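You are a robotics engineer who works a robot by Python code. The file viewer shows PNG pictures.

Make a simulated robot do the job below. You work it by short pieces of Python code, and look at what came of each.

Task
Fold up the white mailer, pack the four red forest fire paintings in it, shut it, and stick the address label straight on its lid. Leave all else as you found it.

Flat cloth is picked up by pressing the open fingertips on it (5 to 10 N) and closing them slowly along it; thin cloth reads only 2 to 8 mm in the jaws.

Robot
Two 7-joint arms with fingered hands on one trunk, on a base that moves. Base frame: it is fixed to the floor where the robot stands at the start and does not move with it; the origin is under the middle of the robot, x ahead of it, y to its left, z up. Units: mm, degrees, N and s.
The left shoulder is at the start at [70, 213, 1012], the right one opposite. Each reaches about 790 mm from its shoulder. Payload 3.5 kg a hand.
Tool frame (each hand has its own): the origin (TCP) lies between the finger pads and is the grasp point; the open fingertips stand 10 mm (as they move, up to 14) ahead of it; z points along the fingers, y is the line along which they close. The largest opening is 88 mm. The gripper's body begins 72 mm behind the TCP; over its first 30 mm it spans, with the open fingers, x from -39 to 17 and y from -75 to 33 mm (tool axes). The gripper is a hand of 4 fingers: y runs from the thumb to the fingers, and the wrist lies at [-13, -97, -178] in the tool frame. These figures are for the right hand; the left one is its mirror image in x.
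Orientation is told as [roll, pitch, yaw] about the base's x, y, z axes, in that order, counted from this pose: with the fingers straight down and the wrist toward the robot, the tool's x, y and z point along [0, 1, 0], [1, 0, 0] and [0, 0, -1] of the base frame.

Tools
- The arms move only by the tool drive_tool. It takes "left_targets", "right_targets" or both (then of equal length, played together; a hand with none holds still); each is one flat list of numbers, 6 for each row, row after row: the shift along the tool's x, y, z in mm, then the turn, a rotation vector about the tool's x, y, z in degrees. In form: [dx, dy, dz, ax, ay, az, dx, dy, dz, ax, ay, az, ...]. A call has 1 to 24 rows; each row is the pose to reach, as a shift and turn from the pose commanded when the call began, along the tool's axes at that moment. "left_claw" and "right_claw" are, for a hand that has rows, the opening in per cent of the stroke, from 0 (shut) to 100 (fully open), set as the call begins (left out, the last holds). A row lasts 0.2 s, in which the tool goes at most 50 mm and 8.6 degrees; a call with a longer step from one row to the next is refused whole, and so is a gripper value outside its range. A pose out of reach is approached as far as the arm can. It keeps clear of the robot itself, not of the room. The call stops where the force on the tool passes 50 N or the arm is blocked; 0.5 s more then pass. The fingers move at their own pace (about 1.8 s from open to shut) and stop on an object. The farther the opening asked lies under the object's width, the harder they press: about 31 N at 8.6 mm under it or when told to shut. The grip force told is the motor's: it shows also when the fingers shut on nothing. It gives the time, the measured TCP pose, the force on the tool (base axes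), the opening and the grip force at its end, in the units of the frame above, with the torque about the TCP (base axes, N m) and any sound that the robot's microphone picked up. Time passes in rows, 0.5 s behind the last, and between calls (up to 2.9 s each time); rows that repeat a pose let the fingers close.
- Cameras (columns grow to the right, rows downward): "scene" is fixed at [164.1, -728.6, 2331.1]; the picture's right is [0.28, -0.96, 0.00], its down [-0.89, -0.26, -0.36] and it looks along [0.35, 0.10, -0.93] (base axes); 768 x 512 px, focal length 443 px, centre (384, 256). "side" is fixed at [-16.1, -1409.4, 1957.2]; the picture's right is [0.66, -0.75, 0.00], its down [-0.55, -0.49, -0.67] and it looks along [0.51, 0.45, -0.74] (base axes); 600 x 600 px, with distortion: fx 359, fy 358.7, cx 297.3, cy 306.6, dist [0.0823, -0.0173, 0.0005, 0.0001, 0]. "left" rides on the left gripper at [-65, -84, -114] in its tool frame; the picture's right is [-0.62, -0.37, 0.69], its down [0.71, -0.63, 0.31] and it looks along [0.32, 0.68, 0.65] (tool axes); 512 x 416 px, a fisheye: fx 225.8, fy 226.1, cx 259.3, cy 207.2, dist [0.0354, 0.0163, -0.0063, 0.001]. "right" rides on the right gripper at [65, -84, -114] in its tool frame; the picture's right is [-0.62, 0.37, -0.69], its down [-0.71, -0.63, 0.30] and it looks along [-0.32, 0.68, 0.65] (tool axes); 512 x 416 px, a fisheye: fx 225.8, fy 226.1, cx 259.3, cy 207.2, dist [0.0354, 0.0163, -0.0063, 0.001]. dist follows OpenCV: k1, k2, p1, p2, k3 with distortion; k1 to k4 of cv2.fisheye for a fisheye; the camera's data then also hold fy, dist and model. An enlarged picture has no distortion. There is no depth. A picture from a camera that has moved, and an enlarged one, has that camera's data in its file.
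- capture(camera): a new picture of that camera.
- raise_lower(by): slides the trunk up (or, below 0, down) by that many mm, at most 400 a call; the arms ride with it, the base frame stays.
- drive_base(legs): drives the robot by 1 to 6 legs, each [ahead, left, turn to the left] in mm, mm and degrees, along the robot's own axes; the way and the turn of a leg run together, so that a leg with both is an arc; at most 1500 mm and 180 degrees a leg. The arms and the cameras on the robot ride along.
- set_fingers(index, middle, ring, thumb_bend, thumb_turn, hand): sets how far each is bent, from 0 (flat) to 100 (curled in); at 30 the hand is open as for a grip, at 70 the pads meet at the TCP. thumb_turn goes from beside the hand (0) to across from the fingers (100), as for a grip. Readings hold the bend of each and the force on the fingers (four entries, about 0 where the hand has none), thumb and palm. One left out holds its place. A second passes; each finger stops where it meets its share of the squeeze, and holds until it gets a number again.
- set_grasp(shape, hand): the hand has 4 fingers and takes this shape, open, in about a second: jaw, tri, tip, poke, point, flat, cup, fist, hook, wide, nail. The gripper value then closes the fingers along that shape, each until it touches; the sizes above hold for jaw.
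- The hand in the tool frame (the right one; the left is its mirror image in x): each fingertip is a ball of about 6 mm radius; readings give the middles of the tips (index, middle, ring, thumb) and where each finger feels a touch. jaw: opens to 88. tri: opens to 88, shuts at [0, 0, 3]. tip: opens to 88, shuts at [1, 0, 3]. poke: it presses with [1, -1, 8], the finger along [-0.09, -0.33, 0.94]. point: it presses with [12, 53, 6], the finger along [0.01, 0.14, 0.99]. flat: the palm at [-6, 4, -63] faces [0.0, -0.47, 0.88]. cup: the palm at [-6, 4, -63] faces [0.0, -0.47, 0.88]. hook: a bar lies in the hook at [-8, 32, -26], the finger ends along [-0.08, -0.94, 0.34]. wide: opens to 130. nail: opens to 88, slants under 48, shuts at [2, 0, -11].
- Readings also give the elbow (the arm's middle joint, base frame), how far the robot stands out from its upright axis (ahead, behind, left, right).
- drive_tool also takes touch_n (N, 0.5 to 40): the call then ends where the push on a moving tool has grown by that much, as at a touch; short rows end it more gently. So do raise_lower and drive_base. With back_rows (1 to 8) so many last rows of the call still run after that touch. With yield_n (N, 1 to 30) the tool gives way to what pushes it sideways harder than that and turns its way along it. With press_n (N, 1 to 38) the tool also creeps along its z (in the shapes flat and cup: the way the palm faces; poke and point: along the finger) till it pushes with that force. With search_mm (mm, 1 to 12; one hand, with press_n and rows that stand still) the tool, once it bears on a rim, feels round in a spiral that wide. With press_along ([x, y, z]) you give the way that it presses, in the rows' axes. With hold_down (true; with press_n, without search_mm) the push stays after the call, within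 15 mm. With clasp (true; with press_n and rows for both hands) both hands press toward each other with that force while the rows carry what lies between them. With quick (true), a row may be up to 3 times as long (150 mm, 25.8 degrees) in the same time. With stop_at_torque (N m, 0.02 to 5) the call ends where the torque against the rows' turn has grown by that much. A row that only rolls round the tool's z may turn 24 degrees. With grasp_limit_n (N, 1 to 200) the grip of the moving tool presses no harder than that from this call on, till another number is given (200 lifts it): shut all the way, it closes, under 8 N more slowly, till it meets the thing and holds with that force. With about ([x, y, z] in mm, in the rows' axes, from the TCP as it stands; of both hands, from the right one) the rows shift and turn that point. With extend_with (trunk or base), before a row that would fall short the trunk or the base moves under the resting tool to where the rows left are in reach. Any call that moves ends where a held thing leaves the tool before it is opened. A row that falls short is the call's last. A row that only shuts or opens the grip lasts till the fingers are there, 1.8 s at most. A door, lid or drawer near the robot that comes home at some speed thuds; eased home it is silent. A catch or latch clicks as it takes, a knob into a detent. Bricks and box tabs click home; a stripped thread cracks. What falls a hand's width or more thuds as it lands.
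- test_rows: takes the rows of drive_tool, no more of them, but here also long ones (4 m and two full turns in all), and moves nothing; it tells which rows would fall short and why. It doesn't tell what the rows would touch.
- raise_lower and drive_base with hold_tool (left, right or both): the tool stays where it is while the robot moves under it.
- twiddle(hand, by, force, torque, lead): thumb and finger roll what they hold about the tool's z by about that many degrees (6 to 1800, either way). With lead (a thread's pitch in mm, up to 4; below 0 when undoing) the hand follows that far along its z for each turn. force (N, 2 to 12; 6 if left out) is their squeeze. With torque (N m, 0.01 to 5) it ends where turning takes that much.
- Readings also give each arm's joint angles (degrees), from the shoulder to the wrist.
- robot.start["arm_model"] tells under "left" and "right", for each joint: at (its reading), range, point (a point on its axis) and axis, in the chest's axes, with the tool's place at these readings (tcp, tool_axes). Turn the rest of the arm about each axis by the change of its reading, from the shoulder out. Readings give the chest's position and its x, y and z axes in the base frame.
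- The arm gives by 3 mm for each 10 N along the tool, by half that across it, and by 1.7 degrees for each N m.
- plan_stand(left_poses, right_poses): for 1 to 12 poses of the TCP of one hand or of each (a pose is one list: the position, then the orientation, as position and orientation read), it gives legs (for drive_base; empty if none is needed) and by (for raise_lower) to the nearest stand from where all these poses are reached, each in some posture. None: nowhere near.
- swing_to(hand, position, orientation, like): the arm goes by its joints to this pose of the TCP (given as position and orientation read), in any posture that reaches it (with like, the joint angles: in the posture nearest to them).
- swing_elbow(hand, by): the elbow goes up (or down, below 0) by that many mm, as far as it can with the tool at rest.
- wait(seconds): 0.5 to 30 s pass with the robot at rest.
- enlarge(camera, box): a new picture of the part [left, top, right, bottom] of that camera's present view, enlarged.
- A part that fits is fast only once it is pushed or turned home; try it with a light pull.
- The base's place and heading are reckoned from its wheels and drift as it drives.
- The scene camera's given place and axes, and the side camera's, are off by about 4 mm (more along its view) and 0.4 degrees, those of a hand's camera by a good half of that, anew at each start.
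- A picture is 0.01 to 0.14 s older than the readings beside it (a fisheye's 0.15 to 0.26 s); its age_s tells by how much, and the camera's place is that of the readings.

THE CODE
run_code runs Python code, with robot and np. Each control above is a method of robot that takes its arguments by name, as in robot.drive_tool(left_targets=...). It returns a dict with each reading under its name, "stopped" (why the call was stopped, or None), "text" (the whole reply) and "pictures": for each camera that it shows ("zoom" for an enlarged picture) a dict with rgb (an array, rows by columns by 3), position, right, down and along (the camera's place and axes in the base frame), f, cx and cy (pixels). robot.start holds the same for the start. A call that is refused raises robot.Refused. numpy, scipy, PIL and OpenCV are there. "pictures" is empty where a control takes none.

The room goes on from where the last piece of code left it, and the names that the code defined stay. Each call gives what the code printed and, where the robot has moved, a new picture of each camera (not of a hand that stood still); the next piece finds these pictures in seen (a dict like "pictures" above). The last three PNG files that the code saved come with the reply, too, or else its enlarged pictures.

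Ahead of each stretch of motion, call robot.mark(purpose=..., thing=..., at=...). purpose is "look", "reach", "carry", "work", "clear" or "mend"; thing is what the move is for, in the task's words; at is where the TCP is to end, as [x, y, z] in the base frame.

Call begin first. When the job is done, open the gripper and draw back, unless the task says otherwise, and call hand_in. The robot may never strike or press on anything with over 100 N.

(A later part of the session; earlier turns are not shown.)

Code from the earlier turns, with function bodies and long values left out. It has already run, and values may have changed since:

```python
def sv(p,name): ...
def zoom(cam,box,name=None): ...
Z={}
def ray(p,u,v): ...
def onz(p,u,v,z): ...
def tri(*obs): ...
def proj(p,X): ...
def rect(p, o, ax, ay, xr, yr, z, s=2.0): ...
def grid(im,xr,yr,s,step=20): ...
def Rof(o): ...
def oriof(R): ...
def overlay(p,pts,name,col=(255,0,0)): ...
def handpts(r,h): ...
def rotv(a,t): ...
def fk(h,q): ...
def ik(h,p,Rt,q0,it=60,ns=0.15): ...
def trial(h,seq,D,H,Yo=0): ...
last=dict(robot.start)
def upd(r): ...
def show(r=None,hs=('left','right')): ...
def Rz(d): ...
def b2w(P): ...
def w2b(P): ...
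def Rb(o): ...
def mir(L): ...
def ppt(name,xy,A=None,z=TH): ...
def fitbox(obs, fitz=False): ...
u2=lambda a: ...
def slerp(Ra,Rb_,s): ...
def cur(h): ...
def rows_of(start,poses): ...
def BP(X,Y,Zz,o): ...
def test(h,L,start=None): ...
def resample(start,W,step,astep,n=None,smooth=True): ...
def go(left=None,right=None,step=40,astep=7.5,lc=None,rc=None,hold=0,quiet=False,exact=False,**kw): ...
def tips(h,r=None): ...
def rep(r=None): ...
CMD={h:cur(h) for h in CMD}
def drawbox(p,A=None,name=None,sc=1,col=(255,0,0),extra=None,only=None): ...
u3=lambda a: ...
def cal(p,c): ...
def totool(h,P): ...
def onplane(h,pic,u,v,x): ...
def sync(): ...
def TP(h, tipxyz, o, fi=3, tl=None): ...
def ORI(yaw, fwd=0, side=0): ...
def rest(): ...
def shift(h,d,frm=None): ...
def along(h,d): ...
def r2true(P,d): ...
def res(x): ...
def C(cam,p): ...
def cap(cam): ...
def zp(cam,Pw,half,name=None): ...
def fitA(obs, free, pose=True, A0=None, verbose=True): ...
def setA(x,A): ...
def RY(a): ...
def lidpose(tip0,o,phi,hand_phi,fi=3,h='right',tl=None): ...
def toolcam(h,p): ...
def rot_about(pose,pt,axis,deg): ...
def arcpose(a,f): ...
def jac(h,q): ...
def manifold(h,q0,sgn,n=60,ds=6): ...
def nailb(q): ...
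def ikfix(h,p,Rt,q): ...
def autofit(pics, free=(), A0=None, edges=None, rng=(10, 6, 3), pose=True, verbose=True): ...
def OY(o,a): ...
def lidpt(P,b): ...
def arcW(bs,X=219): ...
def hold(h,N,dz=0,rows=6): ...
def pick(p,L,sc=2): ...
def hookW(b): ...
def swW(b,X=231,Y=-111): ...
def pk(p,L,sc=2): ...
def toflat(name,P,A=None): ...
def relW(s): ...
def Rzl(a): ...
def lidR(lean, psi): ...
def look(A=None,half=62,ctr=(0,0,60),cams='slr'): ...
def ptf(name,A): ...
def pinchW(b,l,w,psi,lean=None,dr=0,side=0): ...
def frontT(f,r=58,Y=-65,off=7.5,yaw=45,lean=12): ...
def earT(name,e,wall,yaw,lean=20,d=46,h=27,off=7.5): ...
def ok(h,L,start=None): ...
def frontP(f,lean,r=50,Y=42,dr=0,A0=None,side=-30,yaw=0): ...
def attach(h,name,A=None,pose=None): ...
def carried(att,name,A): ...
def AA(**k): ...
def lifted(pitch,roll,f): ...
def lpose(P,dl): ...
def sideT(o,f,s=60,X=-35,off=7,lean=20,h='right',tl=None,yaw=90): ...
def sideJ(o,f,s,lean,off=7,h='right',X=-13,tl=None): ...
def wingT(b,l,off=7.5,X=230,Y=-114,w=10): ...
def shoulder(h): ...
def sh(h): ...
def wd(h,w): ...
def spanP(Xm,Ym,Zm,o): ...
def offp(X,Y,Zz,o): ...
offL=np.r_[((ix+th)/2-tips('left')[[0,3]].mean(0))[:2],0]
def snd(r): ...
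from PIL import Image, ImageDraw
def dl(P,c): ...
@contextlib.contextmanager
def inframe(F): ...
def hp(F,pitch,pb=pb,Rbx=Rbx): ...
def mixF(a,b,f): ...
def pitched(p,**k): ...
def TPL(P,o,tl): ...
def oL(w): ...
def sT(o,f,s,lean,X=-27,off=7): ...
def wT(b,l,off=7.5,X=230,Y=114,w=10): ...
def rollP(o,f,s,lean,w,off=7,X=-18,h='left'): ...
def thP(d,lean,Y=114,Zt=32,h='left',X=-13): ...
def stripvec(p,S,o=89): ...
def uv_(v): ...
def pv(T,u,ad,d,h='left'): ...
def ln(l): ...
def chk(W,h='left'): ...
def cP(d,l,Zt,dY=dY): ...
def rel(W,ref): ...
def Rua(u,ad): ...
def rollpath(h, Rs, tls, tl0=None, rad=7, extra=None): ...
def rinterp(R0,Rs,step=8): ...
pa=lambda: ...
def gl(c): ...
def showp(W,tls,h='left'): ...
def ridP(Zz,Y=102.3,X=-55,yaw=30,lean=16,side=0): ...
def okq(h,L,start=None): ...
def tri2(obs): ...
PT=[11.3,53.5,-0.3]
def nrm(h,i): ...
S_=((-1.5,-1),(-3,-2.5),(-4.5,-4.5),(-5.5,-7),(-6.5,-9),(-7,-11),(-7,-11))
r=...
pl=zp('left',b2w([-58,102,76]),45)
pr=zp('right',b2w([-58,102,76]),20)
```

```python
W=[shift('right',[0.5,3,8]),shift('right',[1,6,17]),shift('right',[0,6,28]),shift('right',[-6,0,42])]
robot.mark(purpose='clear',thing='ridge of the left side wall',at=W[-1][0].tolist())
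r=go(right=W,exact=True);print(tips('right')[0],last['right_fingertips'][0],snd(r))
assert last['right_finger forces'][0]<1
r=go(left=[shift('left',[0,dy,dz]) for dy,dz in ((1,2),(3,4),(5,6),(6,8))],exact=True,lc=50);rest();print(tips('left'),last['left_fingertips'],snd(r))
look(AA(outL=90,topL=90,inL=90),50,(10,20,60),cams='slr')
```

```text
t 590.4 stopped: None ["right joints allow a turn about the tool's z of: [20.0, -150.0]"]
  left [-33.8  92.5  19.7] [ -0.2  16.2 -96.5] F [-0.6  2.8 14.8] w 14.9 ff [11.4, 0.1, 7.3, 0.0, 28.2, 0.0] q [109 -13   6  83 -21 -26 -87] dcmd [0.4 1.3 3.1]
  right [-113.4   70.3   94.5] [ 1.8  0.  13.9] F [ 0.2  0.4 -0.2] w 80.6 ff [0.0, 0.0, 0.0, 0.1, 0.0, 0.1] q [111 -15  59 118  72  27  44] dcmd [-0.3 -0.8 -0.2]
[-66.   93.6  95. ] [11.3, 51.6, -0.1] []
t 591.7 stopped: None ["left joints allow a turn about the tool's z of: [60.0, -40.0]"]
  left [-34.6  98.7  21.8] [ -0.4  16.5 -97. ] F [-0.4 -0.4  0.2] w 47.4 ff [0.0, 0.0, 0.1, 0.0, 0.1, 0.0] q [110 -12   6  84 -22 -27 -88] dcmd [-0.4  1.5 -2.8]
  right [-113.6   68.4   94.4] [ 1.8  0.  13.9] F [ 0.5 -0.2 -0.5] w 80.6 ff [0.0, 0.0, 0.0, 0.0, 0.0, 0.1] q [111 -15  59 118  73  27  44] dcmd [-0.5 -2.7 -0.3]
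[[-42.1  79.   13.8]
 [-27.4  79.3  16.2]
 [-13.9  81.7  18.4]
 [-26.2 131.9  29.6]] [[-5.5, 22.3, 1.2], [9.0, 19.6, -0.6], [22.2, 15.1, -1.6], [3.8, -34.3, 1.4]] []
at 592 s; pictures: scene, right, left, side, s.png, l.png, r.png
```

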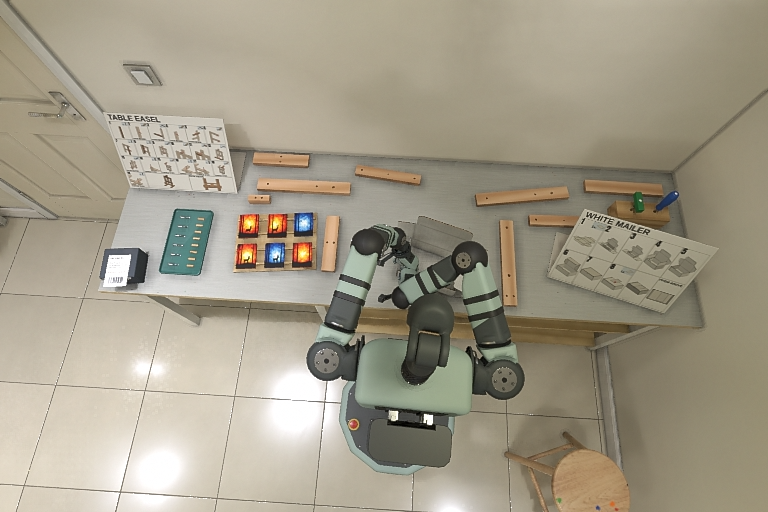

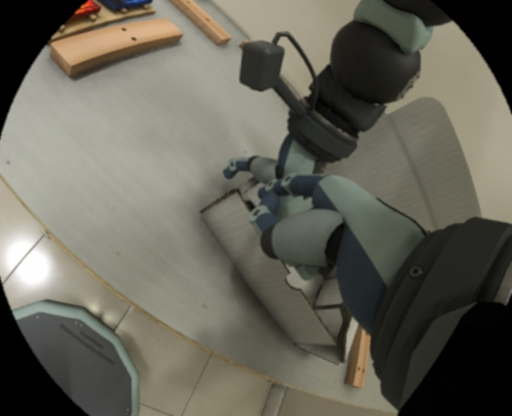

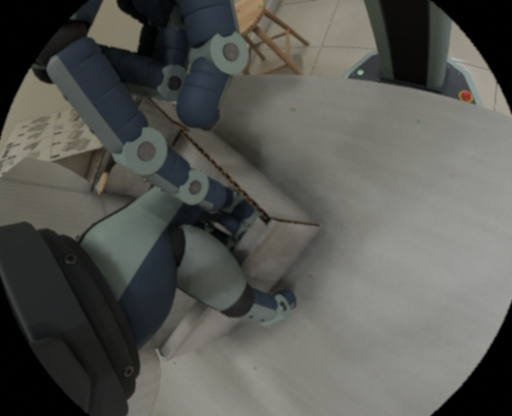

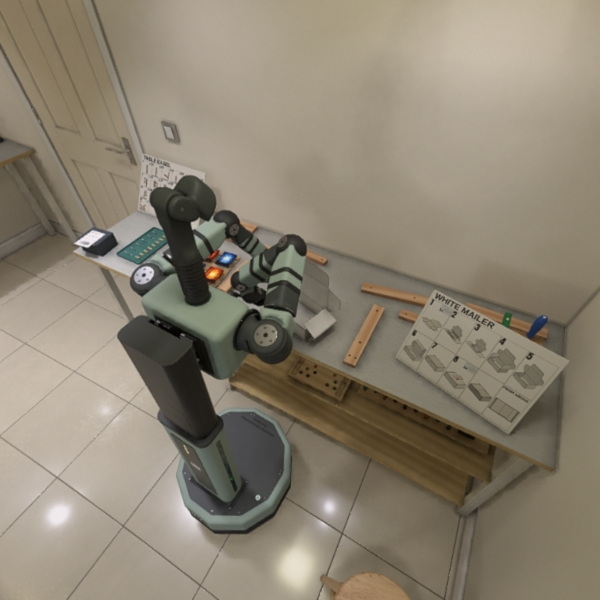

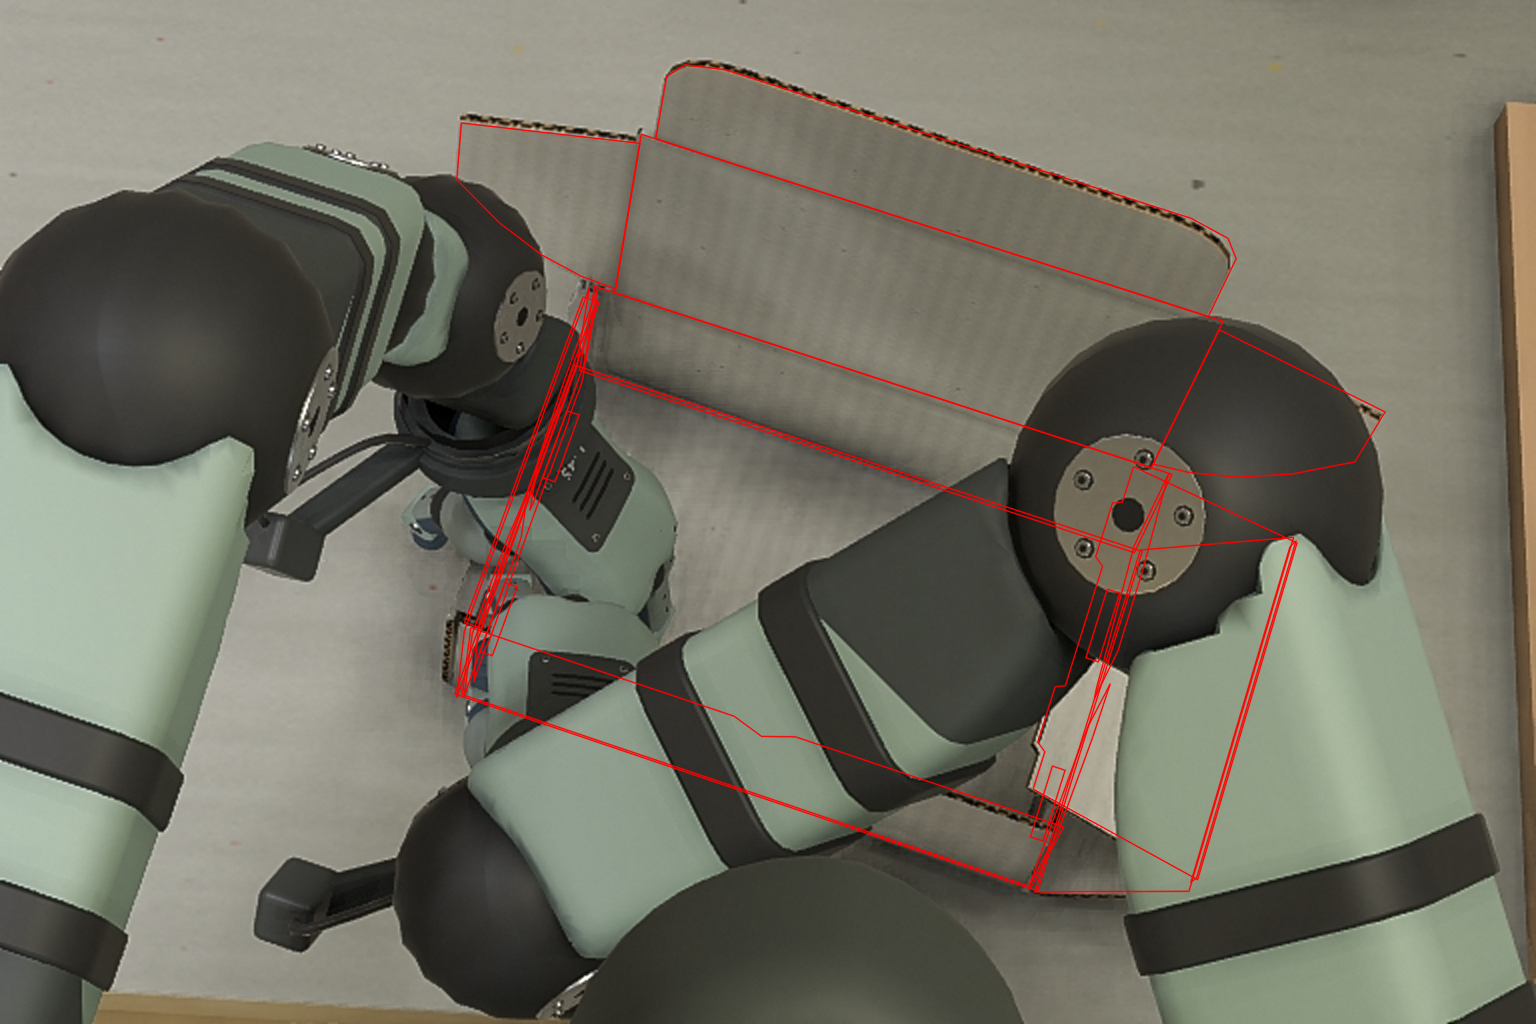

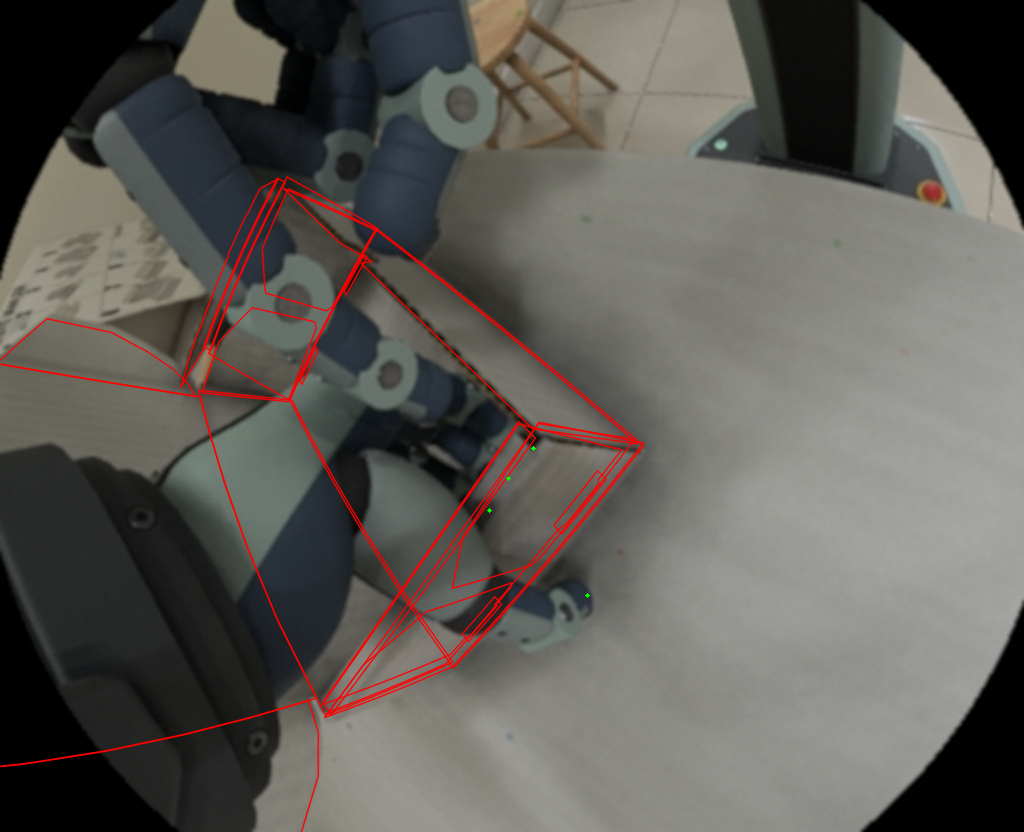

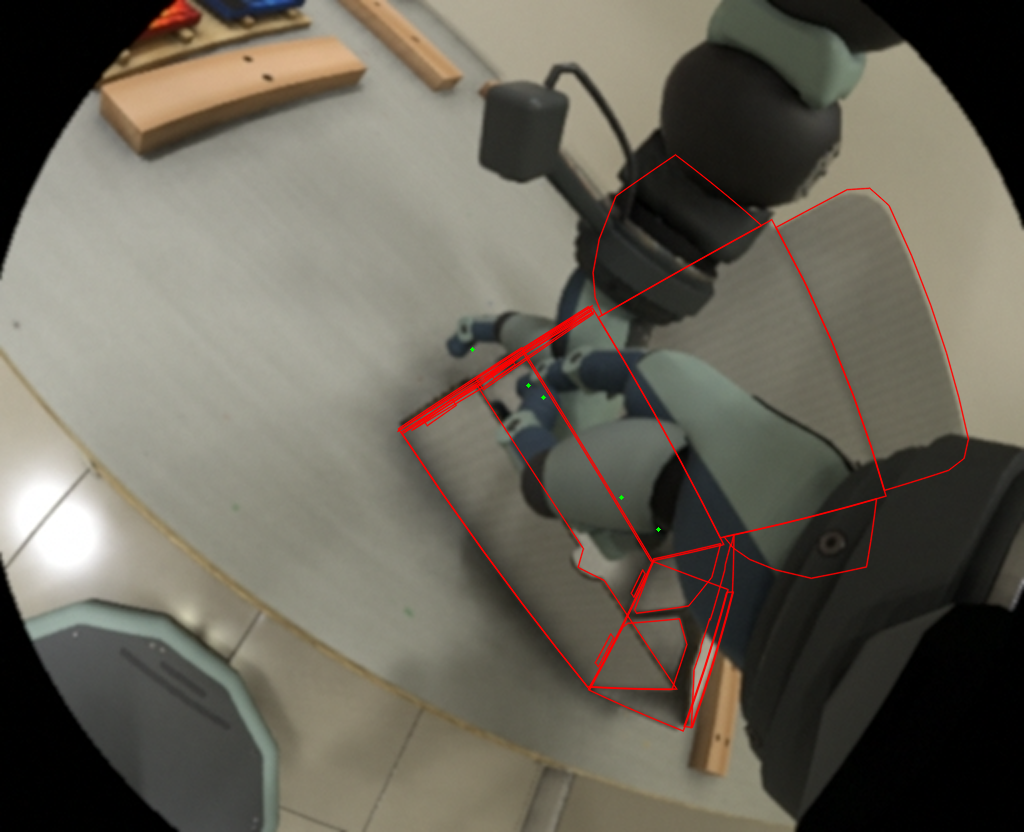

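```python
def thR(Y,Zt,lean,d,X=-5,yaw=90): return TP('right',[X,Y,Zt],ORI(yaw,lean),tl=[0,-d/2,2])
def onOut(o,h_,off=7): o=np.radians(o);return -107.5-h_*np.cos(o)-off*np.sin(o),1+h_*np.sin(o)-off*np.cos(o)
P1=BP(-95,-55,140,ORI(42,6))
WR=[BP(-112,40,118,ORI(20,2)),P1]
WR2=[BP(-50,-130,150,ORI(70,24)),thR(-182,72,40,88),thR(*onOut(50,55,off=20),42,88)]
WR3=[thR(*onOut(o_,h_),42,88) for o_,h_ in ((52,55),(62,53),(75,50),(89,46))]
for w in WR2+WR3: print(w2b(w[0]+w[1]@[0,-44,2]),w2b(w[0]+w[1]@[5,44,2]),w2b(w[0]+w[1]@[65,-84,-114]),w2b(w[0]+w[1]@[-13,-97,-178]),wd('right',w))
print(okq('right',resample(CMD['right'],WR+WR2+WR3,60,15)))
WL=[offp(-24,104,46,ORI(-90,0))];print(okq('left',resample(CMD['left'],WL,30,7)))
```

```text
[ -63.5 -167.   130.3] [-40.7 -89.8 166.1] [-153.2 -223.5  220. ] [ -92.9 -285.7  273.2] 289
[  -5. -182.   72.] [ -10.  -114.6  128.6] [ -70.  -287.2  135.1] [   8.  -338.3  175.8] 431
[  -5.  -158.2   30.3] [-10.  -92.8  89.2] [ -70.  -265.5   89.7] [   8.  -318.   128.6] 454
[  -5.  -146.9   40. ] [-10.  -81.5  98.9] [ -70.  -254.2   99.5] [   8.  -306.7  138.3] 446
[  -5.  -138.6   44.5] [-10.  -73.2 103.4] [ -70.  -245.9  103.9] [   8.  -298.4  142.8] 443
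[  -5.  -127.2   47.5] [-10.  -61.8 106.4] [ -70.  -234.5  106.9] [   8.  -287.   145.8] 440
[  -5.  -115.3   46.9] [-10.  -49.9 105.8] [ -70.  -222.6  106.3] [   8.  -275.1  145.2] 439
right hand would fall short: row 3, 4, 5 (row 3: joint 4 at its end (1 is at the shoulder); short by 46.0 mm and 14.0 degrees; another posture of the arm reaches the last pose; with extend_with the robot looks for a place from which the rows are in reach)
every row is in reach
at 592 s; pictures: scene, side
```

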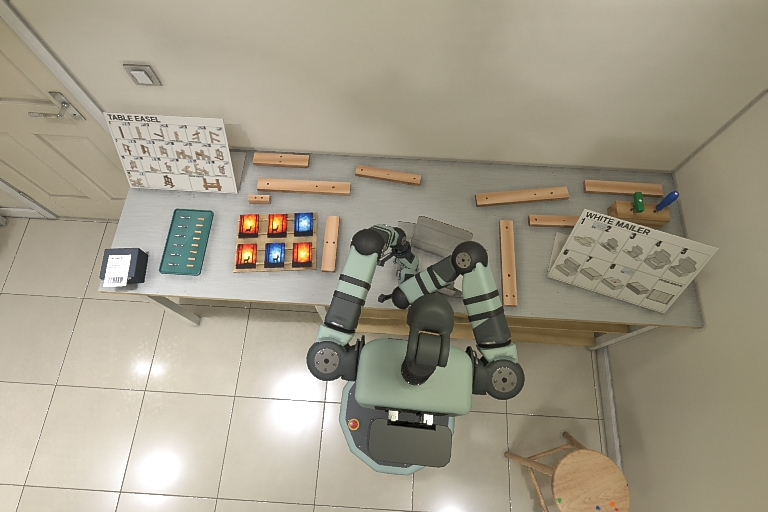

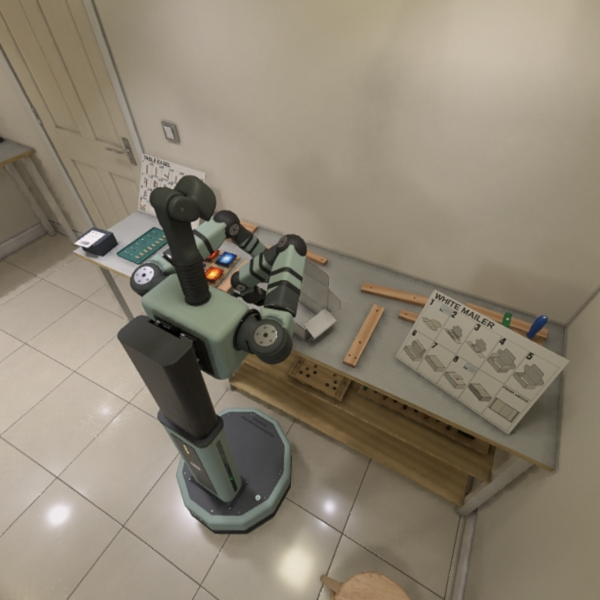

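```python
P1=BP(-52,-50,128,ORI(58,12))
WR=[BP(-100,20,110,ORI(30,4)),P1]
WR2=[BP(-25,-125,135,ORI(78,28)),thR(-180,72,40,88),thR(*onOut(50,57,off=19),42,88)]
for w in WR+WR2: print(w2b(w[0]+w[1]@[0,-44,2]),w2b(w[0]+w[1]@PT),w2b(w[0]+w[1]@[65,-84,-114]),wd('right',w))
t_=okq('right',resample(CMD['right'],WR+WR2+WR3,60,12));print(t_)
if 'every row' in t_:
    robot.mark(purpose='reach',thing='right side wall of the mailer',at=WR2[-1][0].tolist())
    r=go(right=WR,left=WL,step=35,astep=7.5,quiet=True);assert not r['stopped']
    r=upd(robot.set_grasp(shape='jaw',hand='right'));rest();rep();print(tips('left')+offL)
    look(AA(outL=90,topL=90,inL=90),55,(0,-10,60),cams='sr')
```

```text
[-137.9   -1.9  104.9] [-59.4  56.5 114. ] [-212.    30.4  217.9] 287
[-74.6 -86.1 116.9] [-33.9   0.3 139.4] [-163.2 -105.3  222. ] 279
[ -32.9 -162.1  112.6] [-26.3 -76.6 160.4] [-115.1 -236.4  196.2] 341
[  -5. -180.   72.] [ -16.3 -106.8  136.4] [ -70.  -285.2  135.1] 430
[  -5.  -158.7   32.5] [-16.3 -87.8  99.4] [ -70.  -266.    91.9] 452
every row is in reach
t 595.0 stopped: None []
  left [-27.9 102.3  46.4] [ -0.    0.2 -90.1] F [ 0.6 -0.8  0.6] w 43.7 ff [0.1, 0.0, 0.1, 0.0, 0.0, 0.0] q [108   2   9  83 -32 -30 -88] dcmd [0. 0. 0.]
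  right [-54.2 -50.  129.2] [ -0.2 -11.9  57.8] F [-0.5  0.2 -1.1] w 79.1 ff [0.0, 0.0, 0.1, 0.1, 0.0, 0.0] q [110  52  44 136  11  32 -77] dcmd [0. 0. 0.]
[[-28.9  74.8  42.8]
 [-15.4  74.7  42.6]
 [ -1.2  75.   46.3]
 [-24.7 131.5  44.3]]
at 596 s; pictures: scene, right, left, side, s.png, r.png
```

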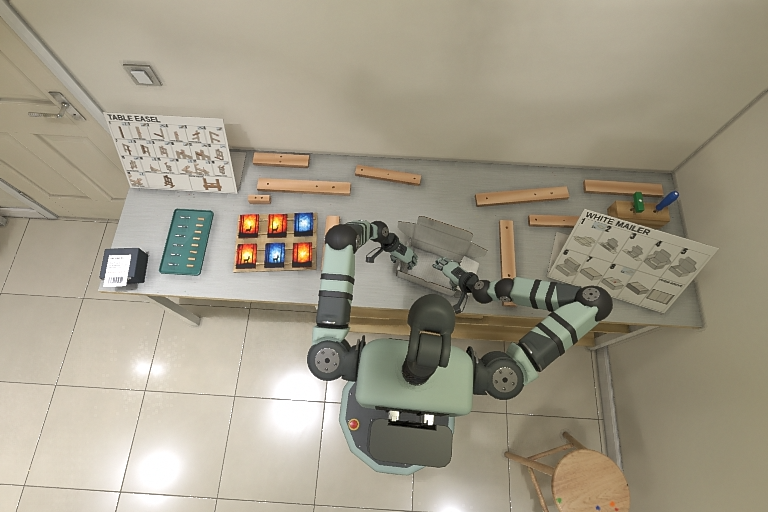

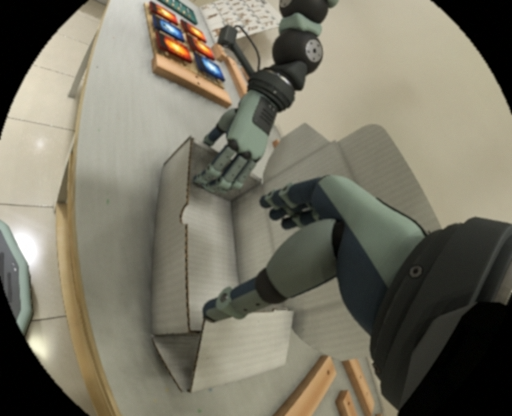

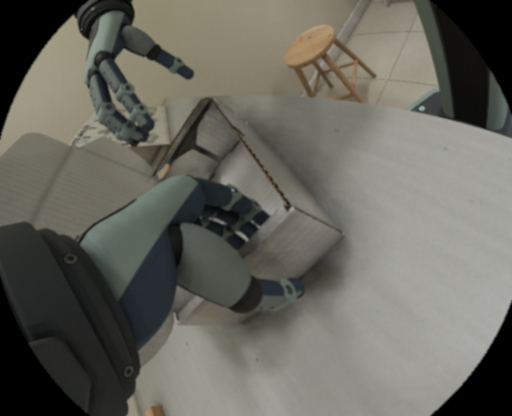

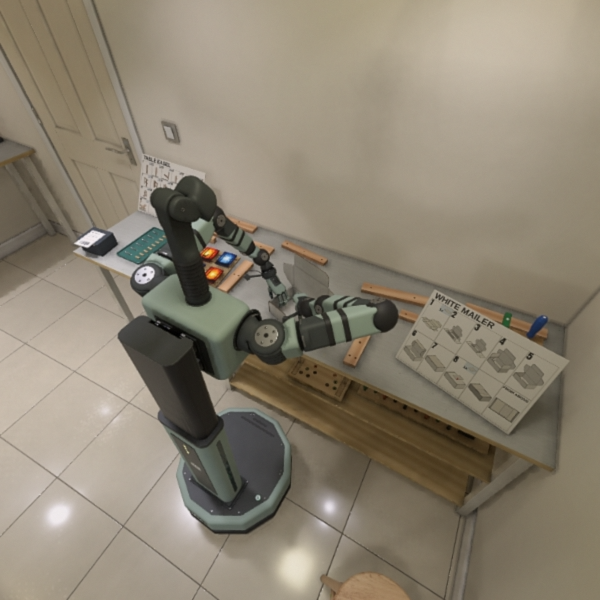

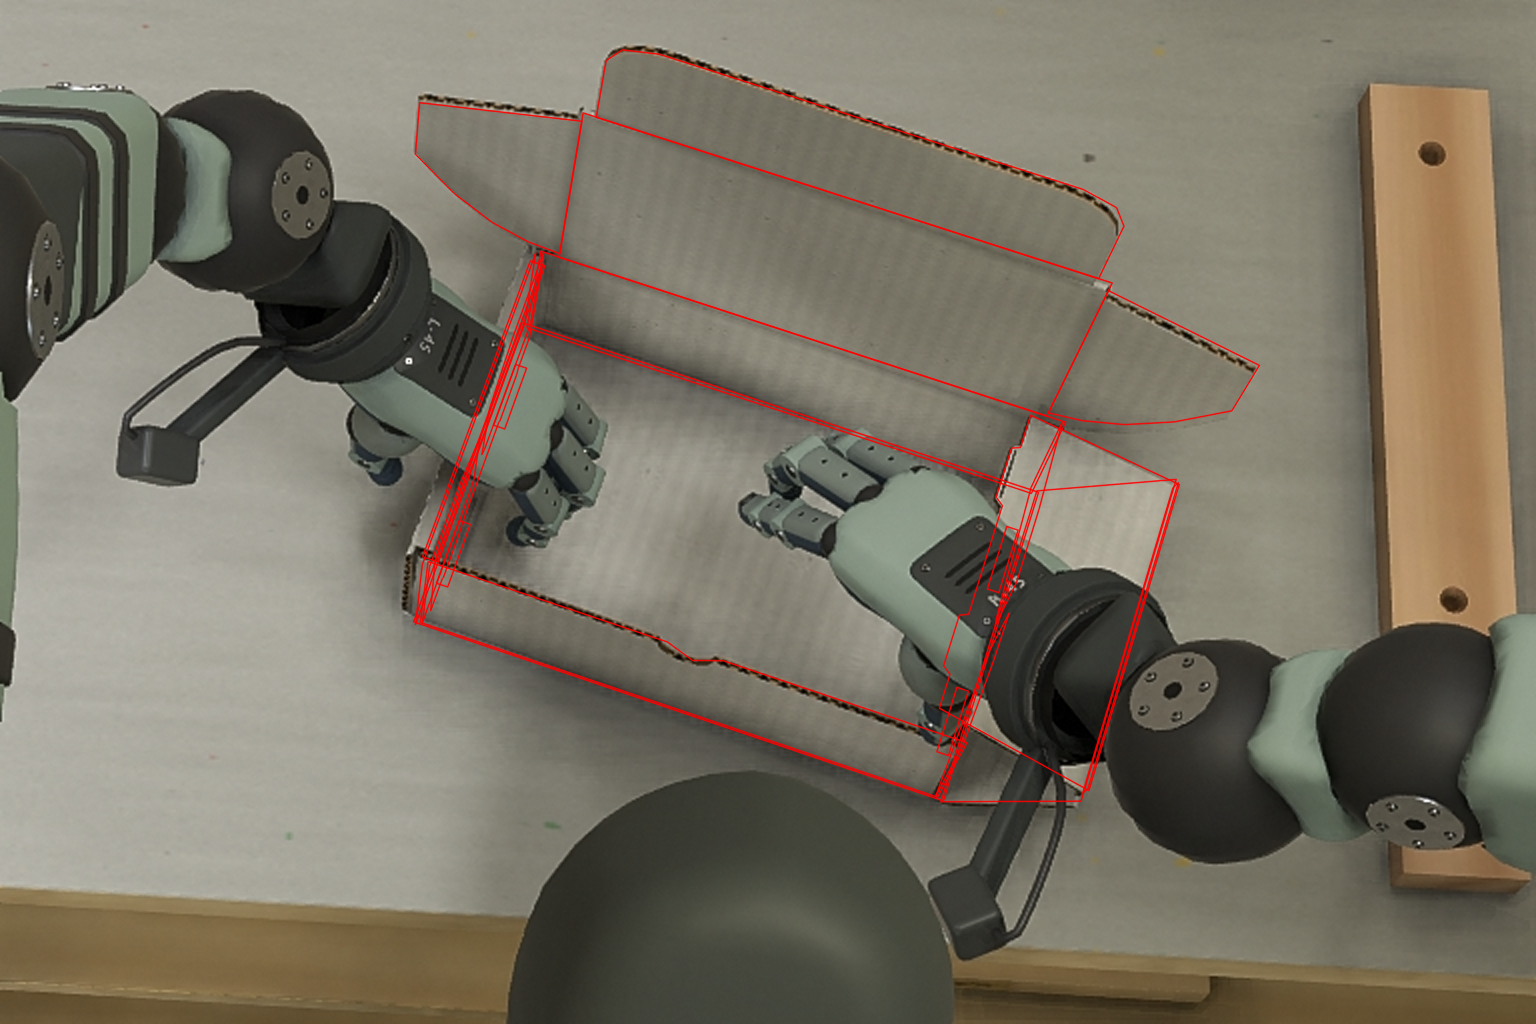

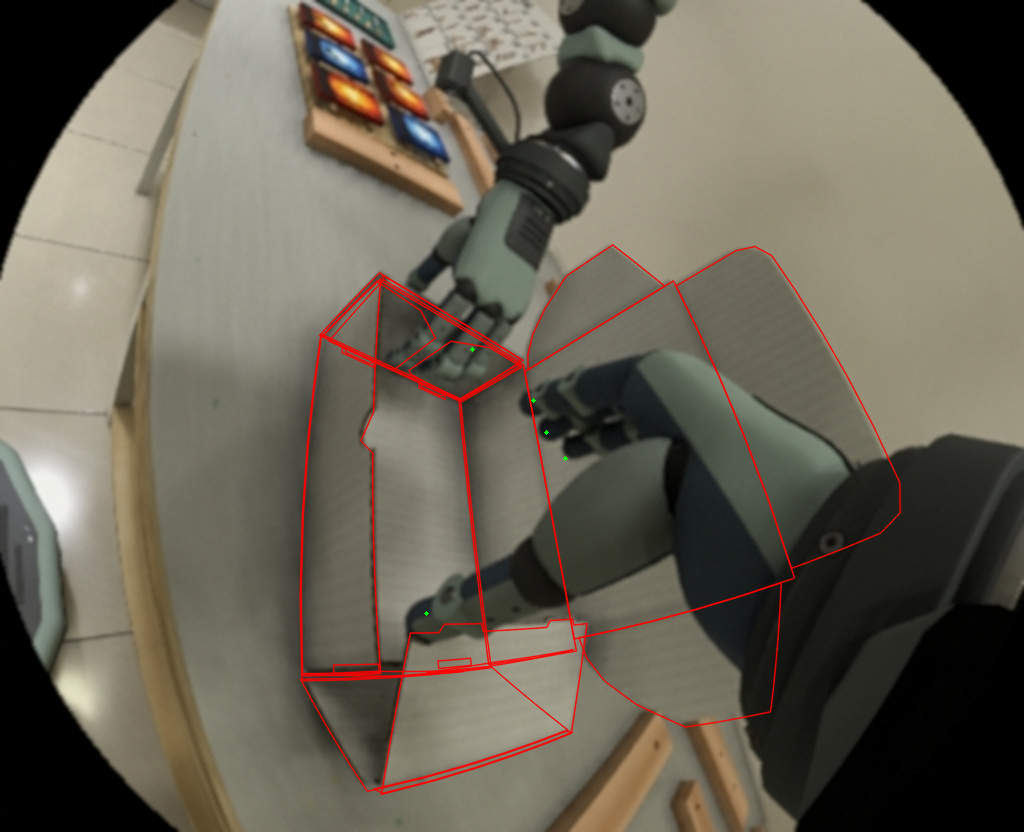

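```python
obs=pk(Z['s'],[(418,549,'front',(-135.5,105)),(419,97,'wingL',(238,157.2)),(1254,368,'wingR',(238,-157.2)),(1108,286,'lid',(265.7,-97.6)),(582,109,'lid',(265.7,97.6)),(657,638,'front',(-135.5,10.8)),(716,657,'front',(-135.5,-10.8)),(408,609,'outL',(-67.5,107.5)),(527,248,'outL',(67.5,177.9)),(1029,417,'inR',(61.1,-251.4)),(1175,484,'outR',(67.5,-177.9))])
x,A=fitA(obs,['front','back'],A0=AA(outL=90,topL=90,inL=90,front=90));setA(x,A);rest()
S_,D_=cap('scene'),cap('side')
for a_,b_ in (((548,279),(397,357)),((585,210),(435,291)),((718,249),(567,361)),((667,313),(510,432))): P_,e_=tri((S_,*a_),(D_,*b_));print(w2b(P_),e_)
print('elbow',w2b(last['right_elbow']),'shoulder',w2b(sh('right')))
```

```text
pose [ 738.3 -769.4   -5. ] angles {'front': 90.9, 'back': 87.0} 
res [ 1.1  1.2 -0.  -0.8 -0.1  1.1 -0.2  0.1 -0.2 -0.5  0.7 -0.4 -0.8 -0.2  0.3  2.4  3.  -0.7 -1.  -0.3 -1.4 -0.4]
[ 118.5 -409.1   14.2] [4.6, 4.6]
[ 275.4 -402.9  257.8] [0.9, 0.9]
[ 285.3 -815.6  260.4] [1.6, 1.6]
[ 134.2 -821.4   23.4] [0.2, 0.2]
elbow [-105.8 -418.3  447.9] shoulder [-346.6 -259.9  397.4]
at 598 s; pictures: none, as the robot has not moved
```

```python
WR2=[BP(-25,-125,135,ORI(78,28)),thR(-182,72,40,88),thR(*onOut(50,57,off=19),42,88)]
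WR3=[thR(*onOut(o_,h_),42,88) for o_,h_ in ((52,55),(62,53),(75,50),(88,46))]
L=resample(CMD['right'],WR2,32,7.5);assert ok('right',L+WR3)
LL=offp(-24,104.7,46,ORI(-90,0));print(w2b(LL[0])-w2b(CMD['left'][0]))
r=go(right=L,left=[LL]*len(L),exact=True,lc=0,rc=86,grasp_limit_n=15);print(w2b(last['right_elbow']),tips('right'));assert not r['stopped']
robot.mark(purpose='work',thing='right side wall of the mailer (raise it)',at=WR3[-1][0].tolist())
r=go(right=WR3,step=11);print(tips('right'),last['right_touch'],last['right_fingertips'])
look(AA(outL=90,topL=90,inL=90,outR=88),55,(0,-10,60),cams='sr')
```

```text
[ 2.3  4.9 -0.4]
t 603.0 stopped: None ["left joints allow a turn about the tool's z of: [140.0, -180.0]", "right joints allow a turn about the tool's z of: [330.0, -120.0]"]
  left [-28.9 104.5  47. ] [ -0.3   0.2 -89.8] F [0.1 0.4 0.3] w 5.2 ff [8.5, 2.6, 2.5, 0.0, 13.4, 0.1] q [108   2   8  82 -32 -32 -88] dcmd [-0.8  0.1  1. ]
  right [  -3.5 -129.    62.2] [ -0.4 -42.3  90.4] F [ 0.4 -0.2  0.9] w 77.3 ff [0.0, 0.0, 0.0, 0.1, 0.0, 0.0] q [  78   60   44   90  -36  -42 -109] dcmd [ 1.5 -1.6 -1.2]
[-129.8 -452.2  343.1] [[  -8.6  -94.    89. ]
 [   5.2  -94.4   89.5]
 [  19.6  -94.9   92.7]
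 [  -2.9 -160.1   29.9]]
t 604.6 stopped: None ["right joints allow a turn about the tool's z of: [100.0, -120.0]"]
  left [-29.2 104.8  47. ] [ -0.3   0.2 -89.7] F [0.1 0.8 0.1] w 4.7 ff [8.1, 2.3, 2.3, 0.1, 14.0, 0.0] q [108   2   8  82 -32 -32 -88] dcmd [-1.   0.4  1. ]
  right [ -4.1 -86.9  78.7] [ -0.2 -42.1  90.3] F [-0.6 -0.4  0.1] w 75.3 ff [0.0, 0.1, 0.0, 0.0, 1.1, 0.1] q [  81   57   46   95  -32  -35 -110] dcmd [ 0.9 -2.1  1.1]
[[  -9.2  -51.8  105.4]
 [   4.6  -52.2  105.9]
 [  19.   -52.7  109.1]
 [  -4.5 -119.5   46.8]] [None, None, None, [0.2, -40.9, 5.2]] [[4.9, 43.9, 3.7], [-8.9, 43.9, 3.1], [-23.3, 45.6, 0.4], [0.5, -45.6, 1.8]]
at 605 s; pictures: scene, right, left, side, s.png, r.png
```

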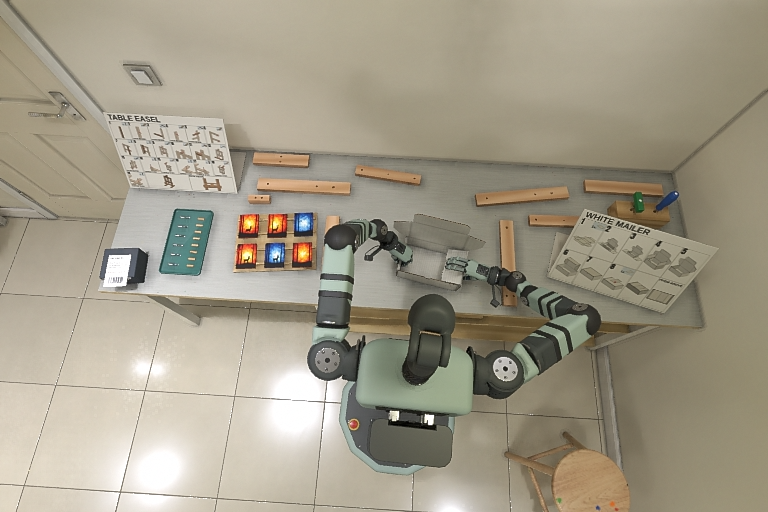

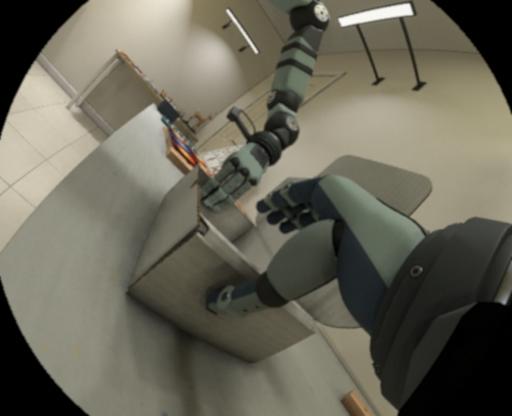

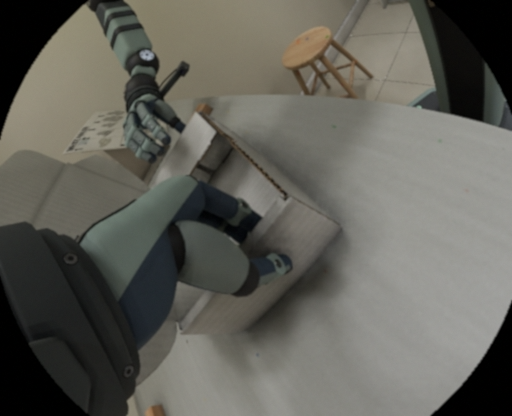

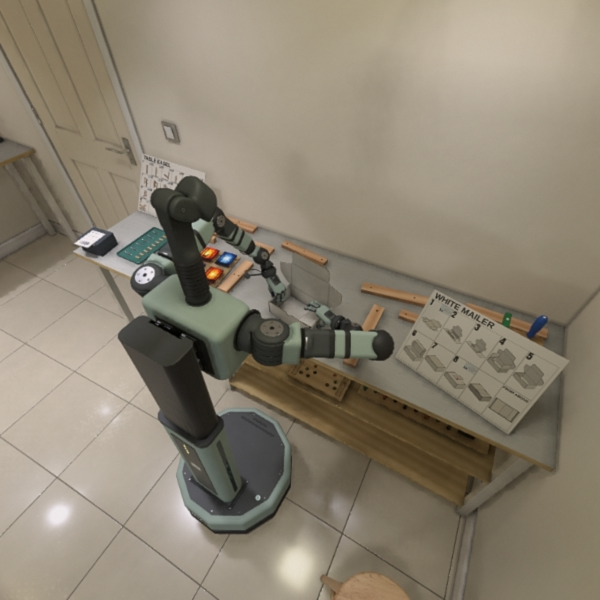

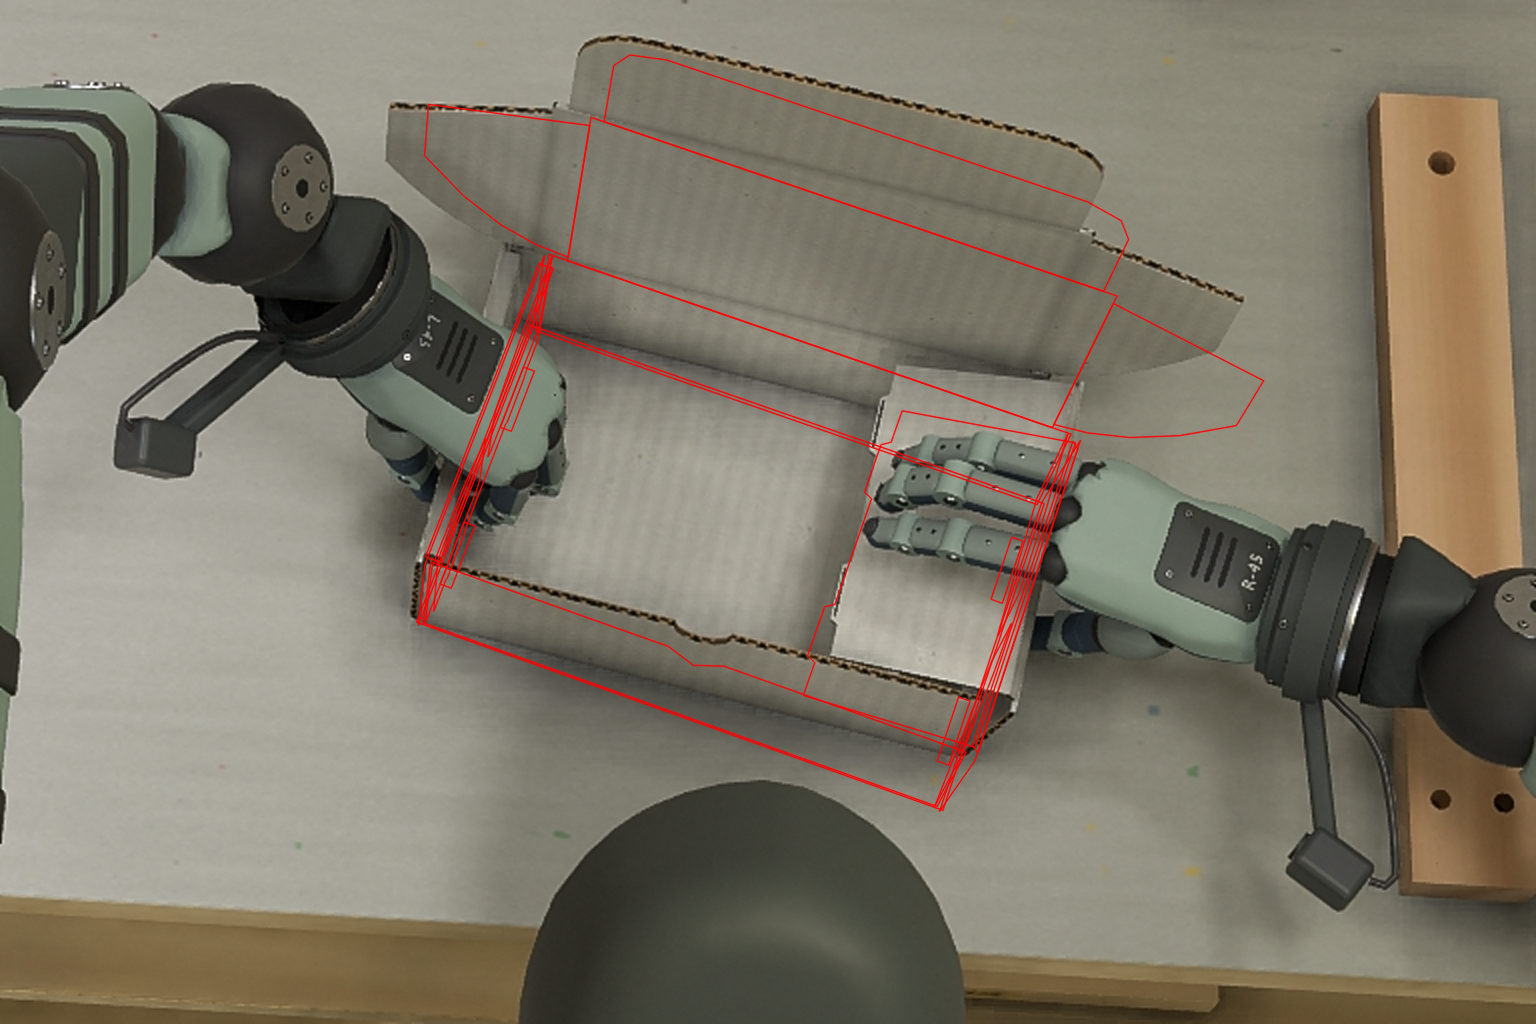

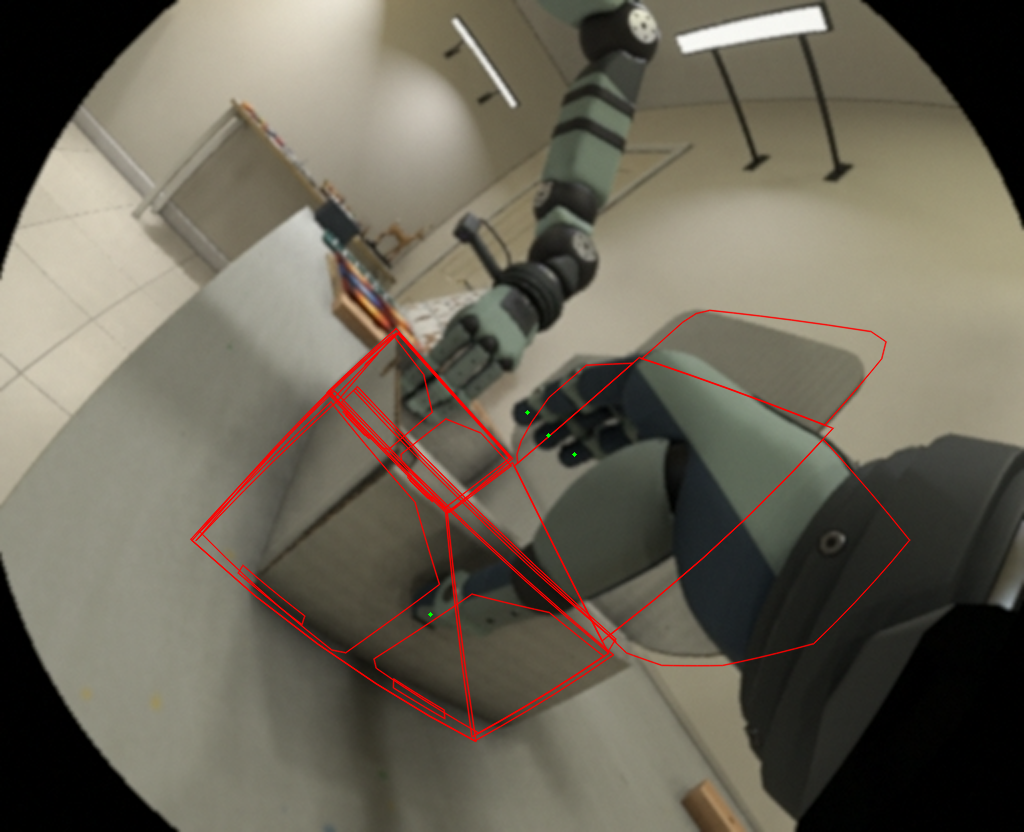

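```python
obs=pk(Z['s'],[(427,556,'front',(-135.5,105)),(391,103,'wingL',(238,157.2)),(1243,298,'wingR',(238,-157.2)),(1093,233,'lid',(265.7,-97.6)),(556,104,'lid',(265.7,97.6)),(675,621,'front',(-135.5,10.8)),(734,636,'front',(-135.5,-10.8)),(417,616,'outL',(-67.5,107.5)),(896,367,'inR',(61.1,-251.4)),(1080,384,'outR',(67.5,-177.9)),(1012,710,'outR',(-67.5,-177.9)),(1043,372,'back',(135.5,-105))])
x,A=fitA(obs,['front','back','outR','inR'],A0=AA(outL=90,topL=90,inL=90,front=90,outR=80));setA(x,A);rest();rep();print(tips('right'),tips('left')+offL)
look(A,55,(0,-10,60),cams='r')
```

```text
pose [ 750.5 -762.8    0.6] angles {'front': 90.6, 'back': 87.2, 'outR': 81.4, 'inR': 79.9} 
res [ 0.9  0.8 -0.6 -0.  -0.3  1.6 -0.1 -0.4 -0.4 -0.9 -0.3 -0.3 -1.3 -0.6  0.4  1.8  1.7 -0.3 -0.2 -0.6 -0.8 -0.2  2.3 -0.1]
t 604.6 stopped: None ["right joints allow a turn about the tool's z of: [100.0, -120.0]"]
  left [-30.3  99.9  45.8] [ -0.1   0.2 -95.5] F [0.2 0.8 0.1] w 4.7 ff [8.1, 2.3, 2.3, 0.1, 14.0, 0.0] q [108   2   8  82 -32 -32 -88] dcmd [0. 0. 0.]
  right [-24.8 -90.1  78.4] [ -0.2 -42.1  84.6] F [-0.6 -0.3  0.1] w 75.3 ff [0.0, 0.1, 0.0, 0.0, 1.1, 0.1] q [  81   57   46   95  -32  -35 -110] dcmd [0. 0. 0.]
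[[ -26.4  -54.7  105.1]
 [ -12.7  -56.5  105.5]
 [   1.5  -58.4  108.7]
 [ -28.4 -122.6   46.5]] [[-32.1  93.6  42.4]
 [-17.4  93.5  43.4]
 [ -3.6  93.3  45.4]
 [-25.3 110.1  43.5]]
at 605 s; pictures: s.png, r.png
```

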